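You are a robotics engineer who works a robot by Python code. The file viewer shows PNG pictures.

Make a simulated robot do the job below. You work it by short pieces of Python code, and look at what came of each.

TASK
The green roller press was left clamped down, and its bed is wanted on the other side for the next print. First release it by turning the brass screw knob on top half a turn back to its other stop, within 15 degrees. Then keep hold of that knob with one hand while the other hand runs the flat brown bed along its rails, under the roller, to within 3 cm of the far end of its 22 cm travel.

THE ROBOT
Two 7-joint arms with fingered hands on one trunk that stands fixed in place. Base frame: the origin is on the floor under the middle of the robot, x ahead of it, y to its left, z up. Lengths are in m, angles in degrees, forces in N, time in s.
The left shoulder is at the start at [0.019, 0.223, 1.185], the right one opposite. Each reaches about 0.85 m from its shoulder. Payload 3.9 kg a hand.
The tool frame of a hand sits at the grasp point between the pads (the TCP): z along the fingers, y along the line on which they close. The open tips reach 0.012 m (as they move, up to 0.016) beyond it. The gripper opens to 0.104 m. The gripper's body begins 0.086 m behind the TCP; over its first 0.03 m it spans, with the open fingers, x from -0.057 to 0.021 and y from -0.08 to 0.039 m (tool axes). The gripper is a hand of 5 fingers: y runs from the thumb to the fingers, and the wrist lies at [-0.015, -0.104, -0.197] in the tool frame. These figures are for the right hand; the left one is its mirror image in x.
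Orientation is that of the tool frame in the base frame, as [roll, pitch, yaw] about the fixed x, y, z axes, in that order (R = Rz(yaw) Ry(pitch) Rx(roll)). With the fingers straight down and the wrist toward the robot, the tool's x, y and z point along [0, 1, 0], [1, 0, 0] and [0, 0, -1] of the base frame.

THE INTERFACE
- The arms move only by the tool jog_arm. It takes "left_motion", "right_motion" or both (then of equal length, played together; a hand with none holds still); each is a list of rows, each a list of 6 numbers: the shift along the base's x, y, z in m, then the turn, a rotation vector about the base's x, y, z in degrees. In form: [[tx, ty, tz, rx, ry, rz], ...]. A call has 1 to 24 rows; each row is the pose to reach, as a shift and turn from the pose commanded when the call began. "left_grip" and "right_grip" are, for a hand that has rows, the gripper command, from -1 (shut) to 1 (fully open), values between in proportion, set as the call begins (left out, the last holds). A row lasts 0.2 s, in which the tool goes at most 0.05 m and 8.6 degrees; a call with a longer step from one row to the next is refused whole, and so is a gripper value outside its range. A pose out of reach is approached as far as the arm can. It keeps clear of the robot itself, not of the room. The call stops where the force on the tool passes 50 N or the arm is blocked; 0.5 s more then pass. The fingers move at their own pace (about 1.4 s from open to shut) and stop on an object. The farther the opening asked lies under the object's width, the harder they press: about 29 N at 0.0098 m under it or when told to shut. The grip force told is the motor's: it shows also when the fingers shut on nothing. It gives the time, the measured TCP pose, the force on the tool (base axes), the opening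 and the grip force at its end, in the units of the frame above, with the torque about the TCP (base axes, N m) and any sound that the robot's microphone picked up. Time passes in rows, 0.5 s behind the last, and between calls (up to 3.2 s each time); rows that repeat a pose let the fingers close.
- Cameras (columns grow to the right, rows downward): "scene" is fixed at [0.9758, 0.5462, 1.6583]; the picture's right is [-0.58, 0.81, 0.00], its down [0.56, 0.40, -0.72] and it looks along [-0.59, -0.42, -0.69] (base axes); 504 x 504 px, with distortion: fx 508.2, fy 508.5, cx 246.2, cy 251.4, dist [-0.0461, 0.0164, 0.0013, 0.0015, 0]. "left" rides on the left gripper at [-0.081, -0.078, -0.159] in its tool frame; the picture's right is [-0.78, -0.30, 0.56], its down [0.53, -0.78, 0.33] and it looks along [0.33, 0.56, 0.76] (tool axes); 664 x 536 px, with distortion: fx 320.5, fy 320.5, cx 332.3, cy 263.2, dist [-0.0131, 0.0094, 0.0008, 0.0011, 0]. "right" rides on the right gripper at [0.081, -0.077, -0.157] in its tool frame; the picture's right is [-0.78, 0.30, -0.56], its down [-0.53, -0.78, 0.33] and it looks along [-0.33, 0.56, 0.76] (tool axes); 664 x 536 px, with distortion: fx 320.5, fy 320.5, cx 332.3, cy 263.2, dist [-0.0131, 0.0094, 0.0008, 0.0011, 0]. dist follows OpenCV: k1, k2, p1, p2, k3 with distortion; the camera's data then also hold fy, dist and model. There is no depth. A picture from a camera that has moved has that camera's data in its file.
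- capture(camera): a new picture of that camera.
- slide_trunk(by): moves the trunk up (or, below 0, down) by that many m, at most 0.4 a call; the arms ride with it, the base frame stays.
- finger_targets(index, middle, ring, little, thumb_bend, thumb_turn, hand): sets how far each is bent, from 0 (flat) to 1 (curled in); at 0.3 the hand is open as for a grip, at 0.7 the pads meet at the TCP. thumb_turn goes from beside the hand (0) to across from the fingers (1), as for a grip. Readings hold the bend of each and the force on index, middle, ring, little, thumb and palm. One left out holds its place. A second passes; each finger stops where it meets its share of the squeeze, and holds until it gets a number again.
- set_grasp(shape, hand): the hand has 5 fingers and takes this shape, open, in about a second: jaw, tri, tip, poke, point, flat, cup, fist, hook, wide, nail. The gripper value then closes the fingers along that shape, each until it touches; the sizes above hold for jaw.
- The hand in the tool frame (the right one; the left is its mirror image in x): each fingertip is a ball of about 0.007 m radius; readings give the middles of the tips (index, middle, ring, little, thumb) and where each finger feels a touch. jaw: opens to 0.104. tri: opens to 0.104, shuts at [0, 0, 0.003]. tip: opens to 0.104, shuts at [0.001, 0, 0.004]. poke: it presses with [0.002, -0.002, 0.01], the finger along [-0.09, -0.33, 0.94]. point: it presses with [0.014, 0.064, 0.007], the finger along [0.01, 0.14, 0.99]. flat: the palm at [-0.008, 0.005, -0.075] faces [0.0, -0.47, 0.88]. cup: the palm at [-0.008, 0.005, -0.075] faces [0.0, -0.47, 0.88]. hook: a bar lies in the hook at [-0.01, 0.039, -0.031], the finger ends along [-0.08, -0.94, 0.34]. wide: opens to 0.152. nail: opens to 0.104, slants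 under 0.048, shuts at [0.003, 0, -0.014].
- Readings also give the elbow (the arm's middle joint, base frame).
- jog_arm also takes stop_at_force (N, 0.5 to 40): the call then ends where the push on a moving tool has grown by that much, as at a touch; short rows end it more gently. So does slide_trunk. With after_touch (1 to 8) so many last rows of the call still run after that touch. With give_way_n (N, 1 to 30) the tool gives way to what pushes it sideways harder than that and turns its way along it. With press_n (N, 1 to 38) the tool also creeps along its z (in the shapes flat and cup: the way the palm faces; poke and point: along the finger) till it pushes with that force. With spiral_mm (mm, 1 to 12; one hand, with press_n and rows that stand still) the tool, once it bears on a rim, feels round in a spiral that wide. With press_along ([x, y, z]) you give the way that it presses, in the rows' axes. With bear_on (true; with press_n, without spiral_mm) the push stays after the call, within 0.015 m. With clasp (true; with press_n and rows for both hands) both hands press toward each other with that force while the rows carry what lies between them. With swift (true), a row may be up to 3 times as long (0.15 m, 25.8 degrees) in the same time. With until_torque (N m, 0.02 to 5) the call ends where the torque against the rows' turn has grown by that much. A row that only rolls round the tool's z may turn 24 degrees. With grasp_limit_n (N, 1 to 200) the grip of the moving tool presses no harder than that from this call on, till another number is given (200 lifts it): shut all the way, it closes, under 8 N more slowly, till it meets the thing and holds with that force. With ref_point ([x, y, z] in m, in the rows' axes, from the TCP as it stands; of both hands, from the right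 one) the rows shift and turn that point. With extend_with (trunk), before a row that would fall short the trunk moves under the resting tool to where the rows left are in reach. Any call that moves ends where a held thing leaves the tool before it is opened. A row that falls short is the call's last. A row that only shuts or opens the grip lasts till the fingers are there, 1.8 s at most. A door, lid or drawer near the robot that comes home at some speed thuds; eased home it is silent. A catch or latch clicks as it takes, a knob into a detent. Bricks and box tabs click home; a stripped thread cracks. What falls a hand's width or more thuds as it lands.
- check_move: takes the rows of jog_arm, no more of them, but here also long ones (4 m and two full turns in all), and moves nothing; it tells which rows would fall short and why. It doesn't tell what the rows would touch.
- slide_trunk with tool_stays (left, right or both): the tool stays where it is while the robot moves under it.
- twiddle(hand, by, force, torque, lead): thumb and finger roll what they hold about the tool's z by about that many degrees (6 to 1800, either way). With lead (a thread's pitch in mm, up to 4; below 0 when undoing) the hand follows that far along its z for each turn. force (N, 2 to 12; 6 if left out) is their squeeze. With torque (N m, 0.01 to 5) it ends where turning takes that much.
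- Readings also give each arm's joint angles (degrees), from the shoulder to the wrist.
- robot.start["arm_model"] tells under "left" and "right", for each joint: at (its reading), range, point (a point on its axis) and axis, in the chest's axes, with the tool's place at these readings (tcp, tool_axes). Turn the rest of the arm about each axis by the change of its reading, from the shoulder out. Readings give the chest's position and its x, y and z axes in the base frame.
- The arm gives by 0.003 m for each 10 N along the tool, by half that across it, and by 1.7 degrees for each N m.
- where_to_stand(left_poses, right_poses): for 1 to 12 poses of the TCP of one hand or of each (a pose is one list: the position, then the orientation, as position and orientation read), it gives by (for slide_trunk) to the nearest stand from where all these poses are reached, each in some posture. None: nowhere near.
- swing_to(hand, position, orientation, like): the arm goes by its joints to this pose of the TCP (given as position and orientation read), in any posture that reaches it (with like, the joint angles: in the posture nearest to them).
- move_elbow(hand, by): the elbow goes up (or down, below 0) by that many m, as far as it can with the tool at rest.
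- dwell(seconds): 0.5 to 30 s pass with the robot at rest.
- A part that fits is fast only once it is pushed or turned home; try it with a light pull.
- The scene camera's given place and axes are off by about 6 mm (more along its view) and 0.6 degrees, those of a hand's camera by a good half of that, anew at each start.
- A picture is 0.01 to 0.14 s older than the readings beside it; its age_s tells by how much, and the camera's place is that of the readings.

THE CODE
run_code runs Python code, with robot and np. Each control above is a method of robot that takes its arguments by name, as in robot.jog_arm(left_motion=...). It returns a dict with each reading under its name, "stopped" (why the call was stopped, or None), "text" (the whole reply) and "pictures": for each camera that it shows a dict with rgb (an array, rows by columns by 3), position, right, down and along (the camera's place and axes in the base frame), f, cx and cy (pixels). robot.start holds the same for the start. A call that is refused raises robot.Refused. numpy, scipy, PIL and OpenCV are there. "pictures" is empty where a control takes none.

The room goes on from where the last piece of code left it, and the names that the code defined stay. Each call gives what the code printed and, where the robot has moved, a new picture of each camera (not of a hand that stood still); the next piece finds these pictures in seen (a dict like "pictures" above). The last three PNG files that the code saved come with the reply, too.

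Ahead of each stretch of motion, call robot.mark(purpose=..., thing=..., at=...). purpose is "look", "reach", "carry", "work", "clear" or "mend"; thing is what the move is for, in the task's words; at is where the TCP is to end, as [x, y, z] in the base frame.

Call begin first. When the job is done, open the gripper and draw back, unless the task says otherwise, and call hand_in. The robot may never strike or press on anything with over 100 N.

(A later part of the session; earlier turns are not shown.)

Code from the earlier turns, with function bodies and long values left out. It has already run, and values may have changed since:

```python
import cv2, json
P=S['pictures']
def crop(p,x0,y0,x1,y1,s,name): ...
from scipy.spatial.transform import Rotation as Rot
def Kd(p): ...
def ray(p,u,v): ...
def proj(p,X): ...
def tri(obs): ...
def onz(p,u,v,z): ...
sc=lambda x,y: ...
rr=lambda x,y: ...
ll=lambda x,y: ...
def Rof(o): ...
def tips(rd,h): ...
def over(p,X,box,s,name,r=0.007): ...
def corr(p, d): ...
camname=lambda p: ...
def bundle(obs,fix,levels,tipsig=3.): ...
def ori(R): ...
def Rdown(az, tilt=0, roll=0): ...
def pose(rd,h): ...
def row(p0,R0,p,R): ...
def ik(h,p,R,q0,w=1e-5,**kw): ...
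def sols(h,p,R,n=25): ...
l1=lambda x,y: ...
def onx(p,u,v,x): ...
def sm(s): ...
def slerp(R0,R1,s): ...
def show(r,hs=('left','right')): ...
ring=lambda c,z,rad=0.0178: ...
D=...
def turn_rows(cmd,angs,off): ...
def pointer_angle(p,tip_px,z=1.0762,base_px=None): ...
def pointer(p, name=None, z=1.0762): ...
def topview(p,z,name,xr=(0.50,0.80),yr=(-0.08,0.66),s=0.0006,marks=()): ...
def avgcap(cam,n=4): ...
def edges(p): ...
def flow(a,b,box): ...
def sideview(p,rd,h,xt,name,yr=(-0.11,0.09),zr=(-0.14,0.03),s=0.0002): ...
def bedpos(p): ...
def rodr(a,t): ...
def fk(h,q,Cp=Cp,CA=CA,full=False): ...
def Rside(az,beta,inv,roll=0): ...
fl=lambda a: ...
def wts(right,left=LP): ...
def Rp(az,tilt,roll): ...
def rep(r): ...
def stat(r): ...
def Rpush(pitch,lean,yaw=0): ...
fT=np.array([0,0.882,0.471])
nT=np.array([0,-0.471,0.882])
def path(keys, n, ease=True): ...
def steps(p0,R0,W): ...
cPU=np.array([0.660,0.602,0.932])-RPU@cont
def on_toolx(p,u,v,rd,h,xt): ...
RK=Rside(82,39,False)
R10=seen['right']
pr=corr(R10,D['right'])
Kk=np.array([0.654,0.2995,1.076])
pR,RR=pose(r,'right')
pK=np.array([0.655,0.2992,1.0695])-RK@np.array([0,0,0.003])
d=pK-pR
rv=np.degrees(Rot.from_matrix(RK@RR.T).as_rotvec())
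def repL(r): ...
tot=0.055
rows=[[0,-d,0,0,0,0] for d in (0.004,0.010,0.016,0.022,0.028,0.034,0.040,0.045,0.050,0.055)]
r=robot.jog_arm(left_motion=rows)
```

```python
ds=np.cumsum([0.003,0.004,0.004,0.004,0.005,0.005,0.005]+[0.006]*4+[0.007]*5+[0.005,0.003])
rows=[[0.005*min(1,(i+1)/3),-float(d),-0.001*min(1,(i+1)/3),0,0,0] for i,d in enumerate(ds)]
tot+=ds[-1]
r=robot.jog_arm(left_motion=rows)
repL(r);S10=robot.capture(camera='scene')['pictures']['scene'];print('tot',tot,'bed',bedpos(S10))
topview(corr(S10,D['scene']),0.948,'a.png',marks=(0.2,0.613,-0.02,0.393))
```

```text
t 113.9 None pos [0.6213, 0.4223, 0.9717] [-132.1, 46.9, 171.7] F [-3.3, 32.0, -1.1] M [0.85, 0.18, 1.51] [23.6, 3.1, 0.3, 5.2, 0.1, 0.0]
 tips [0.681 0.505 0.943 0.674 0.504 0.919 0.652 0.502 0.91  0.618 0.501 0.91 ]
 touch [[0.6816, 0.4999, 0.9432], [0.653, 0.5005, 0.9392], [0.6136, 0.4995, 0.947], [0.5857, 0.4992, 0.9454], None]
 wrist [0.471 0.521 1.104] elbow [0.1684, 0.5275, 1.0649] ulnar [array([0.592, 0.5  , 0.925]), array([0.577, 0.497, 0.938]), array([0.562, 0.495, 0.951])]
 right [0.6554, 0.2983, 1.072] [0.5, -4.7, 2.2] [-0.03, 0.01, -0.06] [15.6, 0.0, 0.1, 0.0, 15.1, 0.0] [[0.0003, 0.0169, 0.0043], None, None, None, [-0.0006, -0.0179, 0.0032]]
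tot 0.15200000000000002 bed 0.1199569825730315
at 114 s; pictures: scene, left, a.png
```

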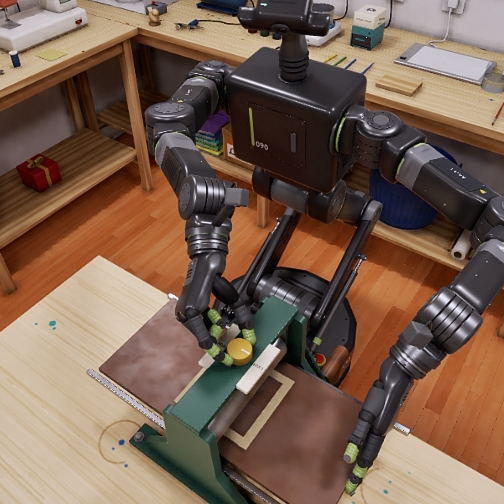

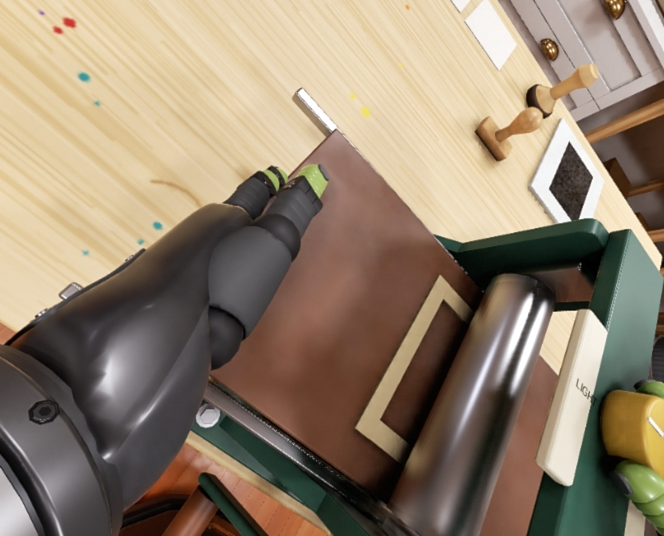

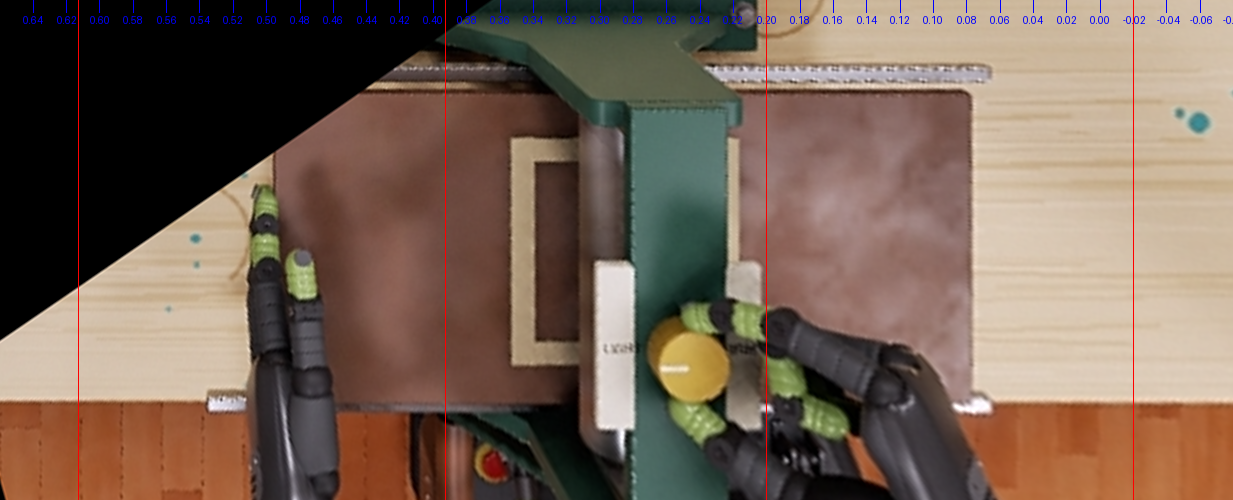

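```python
ds=np.cumsum([0.003,0.004,0.004,0.004,0.004,0.005,0.005,0.005,0.006,0.006,0.007,0.007,0.007,0.006,0.005,0.004,0.003])
print(ds[-1])
rows=[[0,-float(d),0,0,0,0] for d in ds]
r=robot.jog_arm(left_motion=rows)
repL(r);S11=robot.capture(camera='scene')['pictures']['scene']
topview(corr(S11,D['scene']),0.948,'a.png',marks=(0.2,0.613,-0.02,0.393))
def bedend(p):
    pc=corr(p,D['scene']);ys=np.arange(-0.06,0.23,0.0002);xs=np.arange(0.715,0.735,0.002)
    W=np.array([[x,y,0.948] for x in xs for y in ys]);uv=proj(pc,W).reshape(len(xs),len(ys),2).astype(np.float32)
    g=cv2.remap(p['rgb'].astype(np.float32)[...,1],uv[...,0],uv[...,1],cv2.INTER_CUBIC).mean(0)
    dg=np.gradient(g);i=np.where(dg<0.6*dg.min())[0][0];m=abs(ys-ys[i])<0.004;w=np.minimum(dg[m],0)**2
    return (ys[m]*w).sum()/w.sum()
e0=bedend(P['scene']);print('travel',e0,e0-bedend(S10),e0-bedend(S11))
```

```text
0.08500000000000002
t 117.9 None pos [0.6232, 0.3303, 0.9738] [-131.4, 46.9, 171.6] F [-3.0, 22.1, -0.7] M [0.61, 0.08, 1.38] [19.9, 0.0, 0.0, 2.9, 0.1, 0.0]
 tips [0.685 0.406 0.945 0.676 0.408 0.92  0.654 0.409 0.911 0.622 0.407 0.911]
 touch [[0.6829, 0.4038, 0.9438], None, None, [0.5952, 0.4039, 0.9394], None]
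 wrist [0.474 0.432 1.105] elbow [0.1895, 0.5186, 1.0603] ulnar [array([0.594, 0.408, 0.926]), array([0.58 , 0.406, 0.94 ]), array([0.565, 0.403, 0.953])]
 right [0.6553, 0.2981, 1.0718] [0.9, -2.6, 1.4] [-0.04, 0.0, -0.02] [15.8, 0.0, 0.0, 0.0, 14.5, 0.0] [[0.0008, 0.0167, 0.0036], None, None, None, [-0.0012, -0.0183, 0.0031]]
travel 0.1976288146725858 0.12053180181251084 0.21794559074699665
at 118 s; pictures: scene, left, a.png
```

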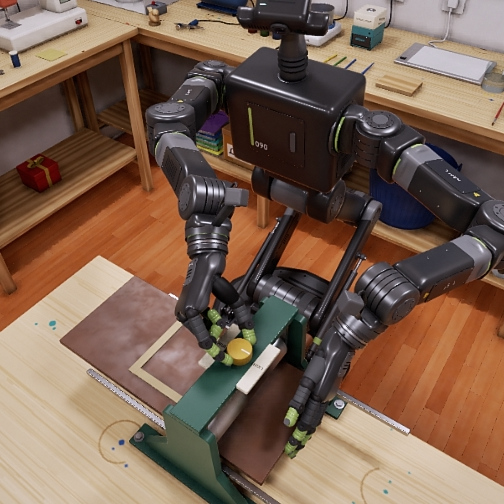

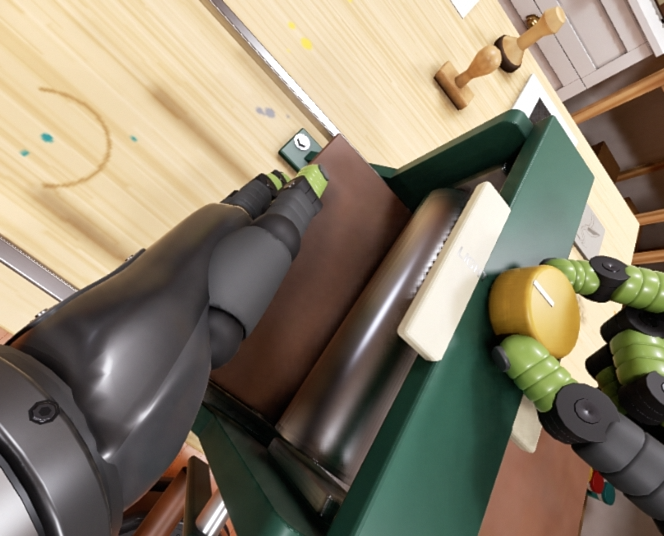

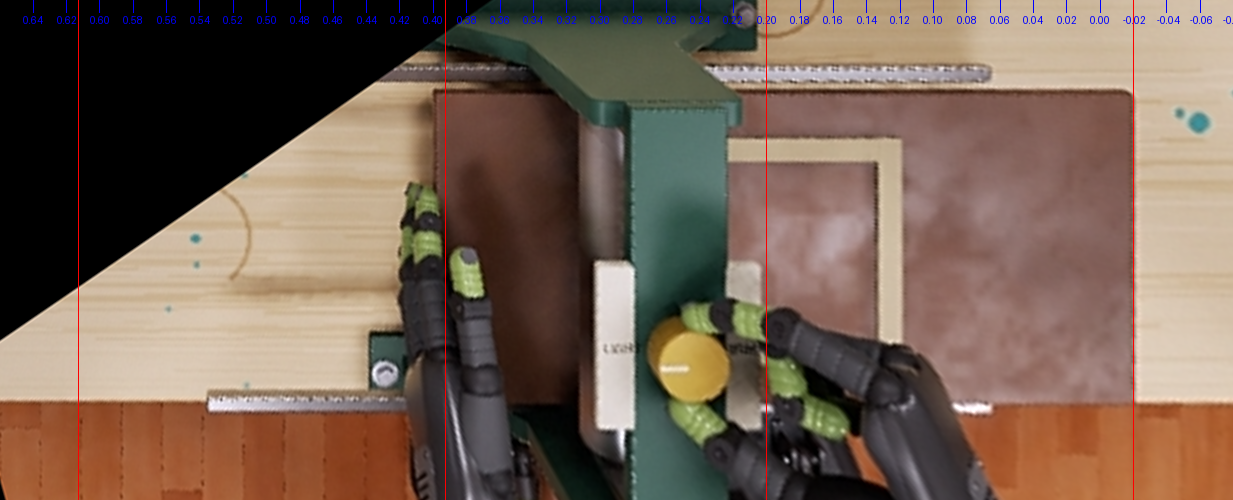

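```python
L12=seen['left'];pl=corr(L12,D['left']);pl2=dict(pl);pl2['rgb']=np.clip(255*(pl['rgb']/255.)**.7,0,255)
Q=np.array([[x,0.299+0.114*np.sin(t),0.921-0.114*np.cos(t)] for t in np.radians([0,-10,-20,-30,-40]) for x in (0.44,0.481)])
print(proj(pl,Q))
over(pl2,Q,(90,410,270,536),6,'a.png',r=0.001)
print(pointer(pl))
```

```text
[[145.995 519.835]
 [181.912 470.536]
 [165.845 531.378]
 [200.104 482.065]
 [184.829 544.833]
 [217.897 494.825]
 [203.042 560.257]
 [235.336 508.839]
 [220.542 577.794]
 [252.447 524.177]]
128.89348442116477
at 118 s; pictures: a.png
```

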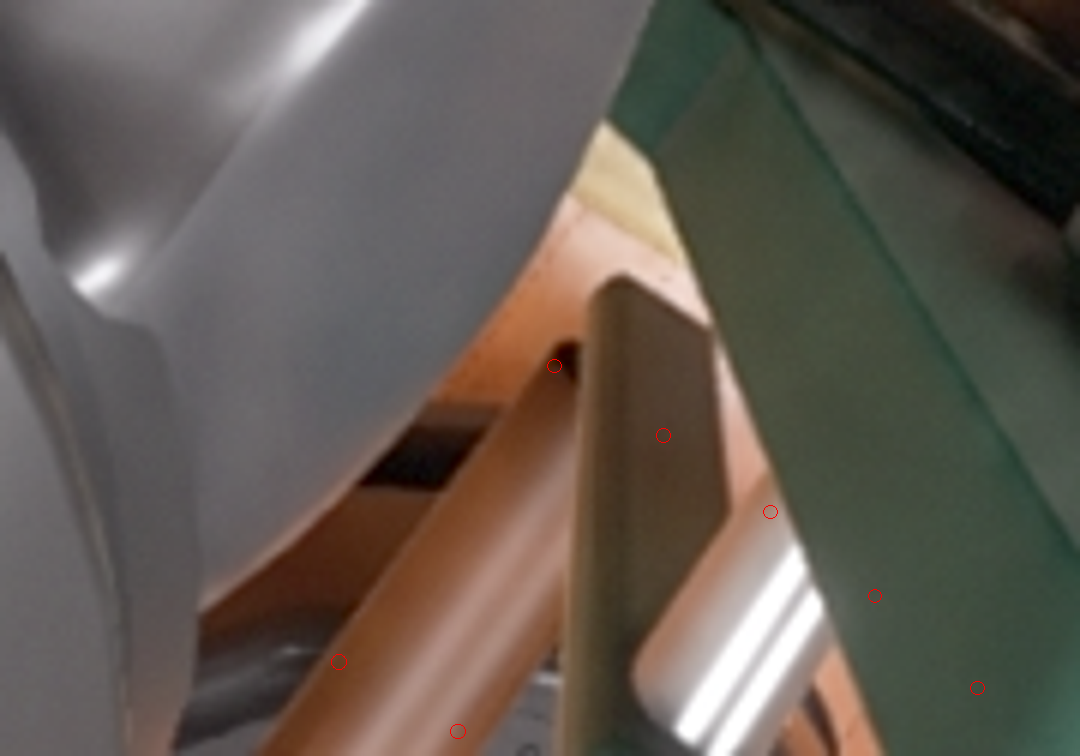

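```python
pL,RL=pose(r,'left');pR,RR=pose(r,'right')
robot.mark(purpose="clear",thing="flat brown bed",at=fl(pL+[-0.05,0.10,0.17]))
r=robot.jog_arm(left_motion=[[0,d,z,0,0,0] for d,z in ((0.008,0),(0.022,0),(0.038,0.003),(0.052,0.012),(0.062,0.028))])
print(r['stopped'],r['left_wrist_force'],r['right_finger forces'])
pL,RL=pose(r,'left');pR,RR=pose(r,'right')
n=11
WL=path([(0,pL,RL),(0.4,pL+[-0.005,0.025,0.07],RL),(1,pL+[-0.07,0.06,0.16],RL)],n)
WR=[(pR,RR)]*3+path([(0,pR,RR),(0.35,pR-RR[:,2]*0.04+[0,0,0.006],RR),(1,pR+[-0.07,-0.14,0.10],RR)],n-3)
lm=[fl(row(pL,RL,*w)) for w in WL];rm=[fl(row(pR,RR,*w)) for w in WR]
print(steps(pL,RL,WL),steps(pR,RR,WR))
chk=robot.check_move(left_motion=lm,right_motion=rm)['text'];print(chk[:200])
if chk.startswith('every'):
    robot.mark(purpose="clear",thing="brass screw knob",at=fl(WR[-1][0]))
    r=robot.jog_arm(left_motion=lm,right_motion=rm,right_grip=1,left_grip=1)
    show(r)
```

```text
None [-0.5, -0.1, -0.1] [16.2, 0.0, 0.0, 0.1, 13.6, 0.1]
(np.float64(0.021), np.float64(0.0)) (np.float64(0.034), np.float64(0.0))
every row is in reach
left fingertips at the last pose, as now bent (base frame): [[0.617, 0.495, 1.131], [0.611, 0.507, 1.107], [0.59, 0.509, 1.097], [0.556, 0.507, 1.098], [0.603, 0.497, 1.183]]
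rig
t 123.2 stopped None
  left position [0.5531, 0.4328, 1.1626]
  left orientation [-129.6, 47.3, 169.4]
  left wrist_force [-0.4, 0.2, -0.3]
  left moment [0.01, -0.03, -0.02]
  left width 0.0001
  left gripper_force 0.0
  left finger forces [0.1, 0.1, 0.0, 0.0, 0.0, 0.0]
  left fingertips [[-0.0122, 0.0964, -0.0238], [0.0113, 0.1054, -0.0197], [0.0327, 0.0971, -0.024], [0.0549, 0.0739, -0.0342], [-0.0411, 0.0561, -0.0472]]
  left joint angles [108.1, 71.5, -62.8, 74.3, 102.7, -82.1, 80.1]
  right position [0.5834, 0.1576, 1.1697]
  right orientation [-179.5, -51.3, 81.4]
  right wrist_force [-0.7, -0.1, 0.3]
  right moment [0.01, -0.02, 0.0]
  right width 0.0954
  right gripper_force 0.0
  right finger forces [0.1, 0.1, 0.0, 0.0, 0.1, 0.0]
  right fingertips [[0.0011, 0.0568, 0.0032], [-0.009, -0.0042, -0.0464], [-0.0253, -0.0071, -0.0559], [-0.0371, -0.0078, -0.0616], [0.0, -0.0585, 0.001]]
  right joint angles [119.3, 10.8, -83.8, 79.4, -106.9, 54.6, -73.3]
 > left joints allow a turn about the tool's z of: [130.0, -50.0]
 > right joints allow a turn about the tool's z of: [70.0, -50.0]
at 123 s; pictures: scene, right, left
```

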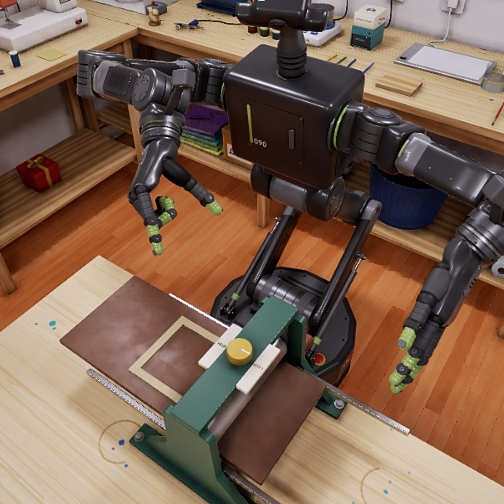

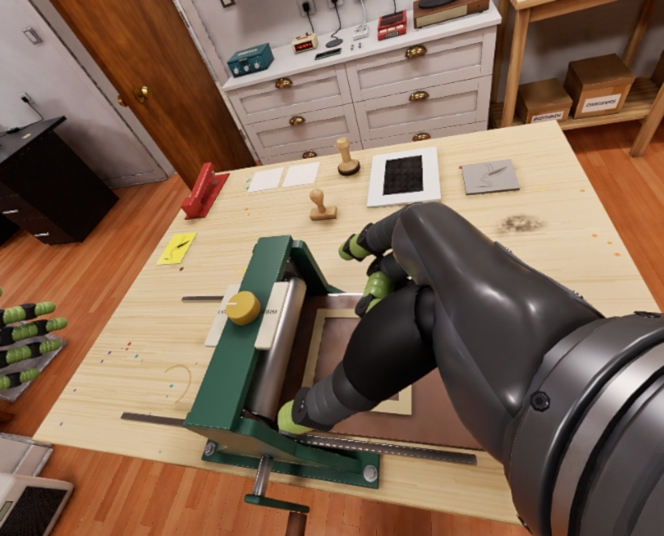

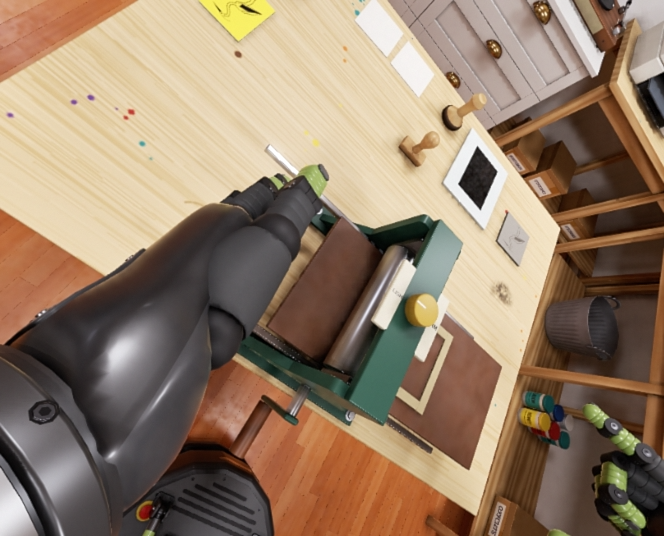

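```python
print('pointer scene',pointer(corr(seen['scene'],D['scene']),'a.png'),'start',pointer(corr(P['scene'],D['scene'])),'right',pointer(corr(seen['right'],D['right'])),'left',pointer(corr(seen['left'],D['left']),'b.png'))
print('travel',e0-bedend(seen['scene']))
```

```text
pointer scene 90.72257066952798 start -88.59095640044511 right 89.53105742197731 left 93.04744339920825
travel 0.21836415396984818
at 123 s; pictures: a.png, b.png
```

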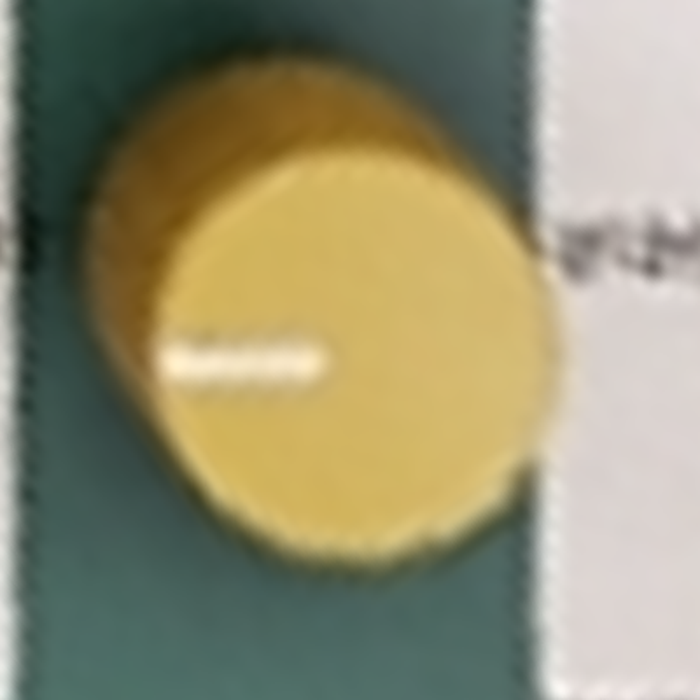

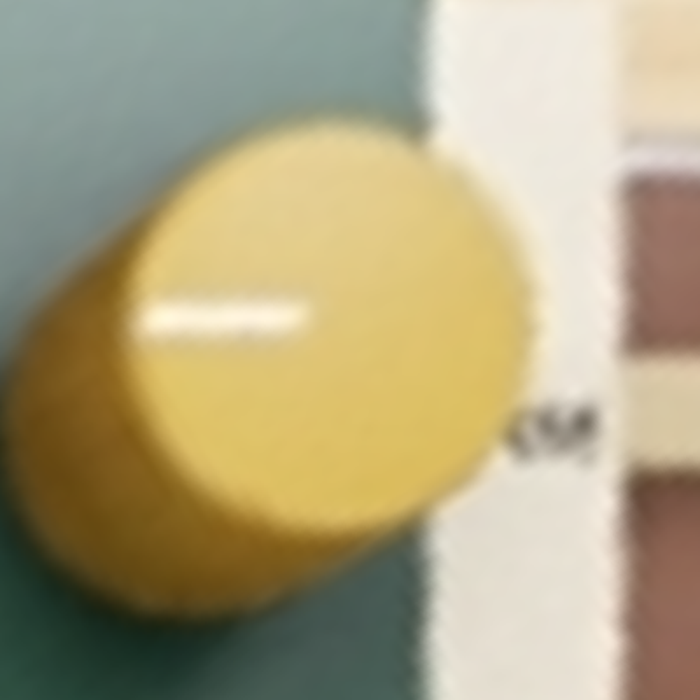

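Request:
hand_in()

```text
Handed in.
```

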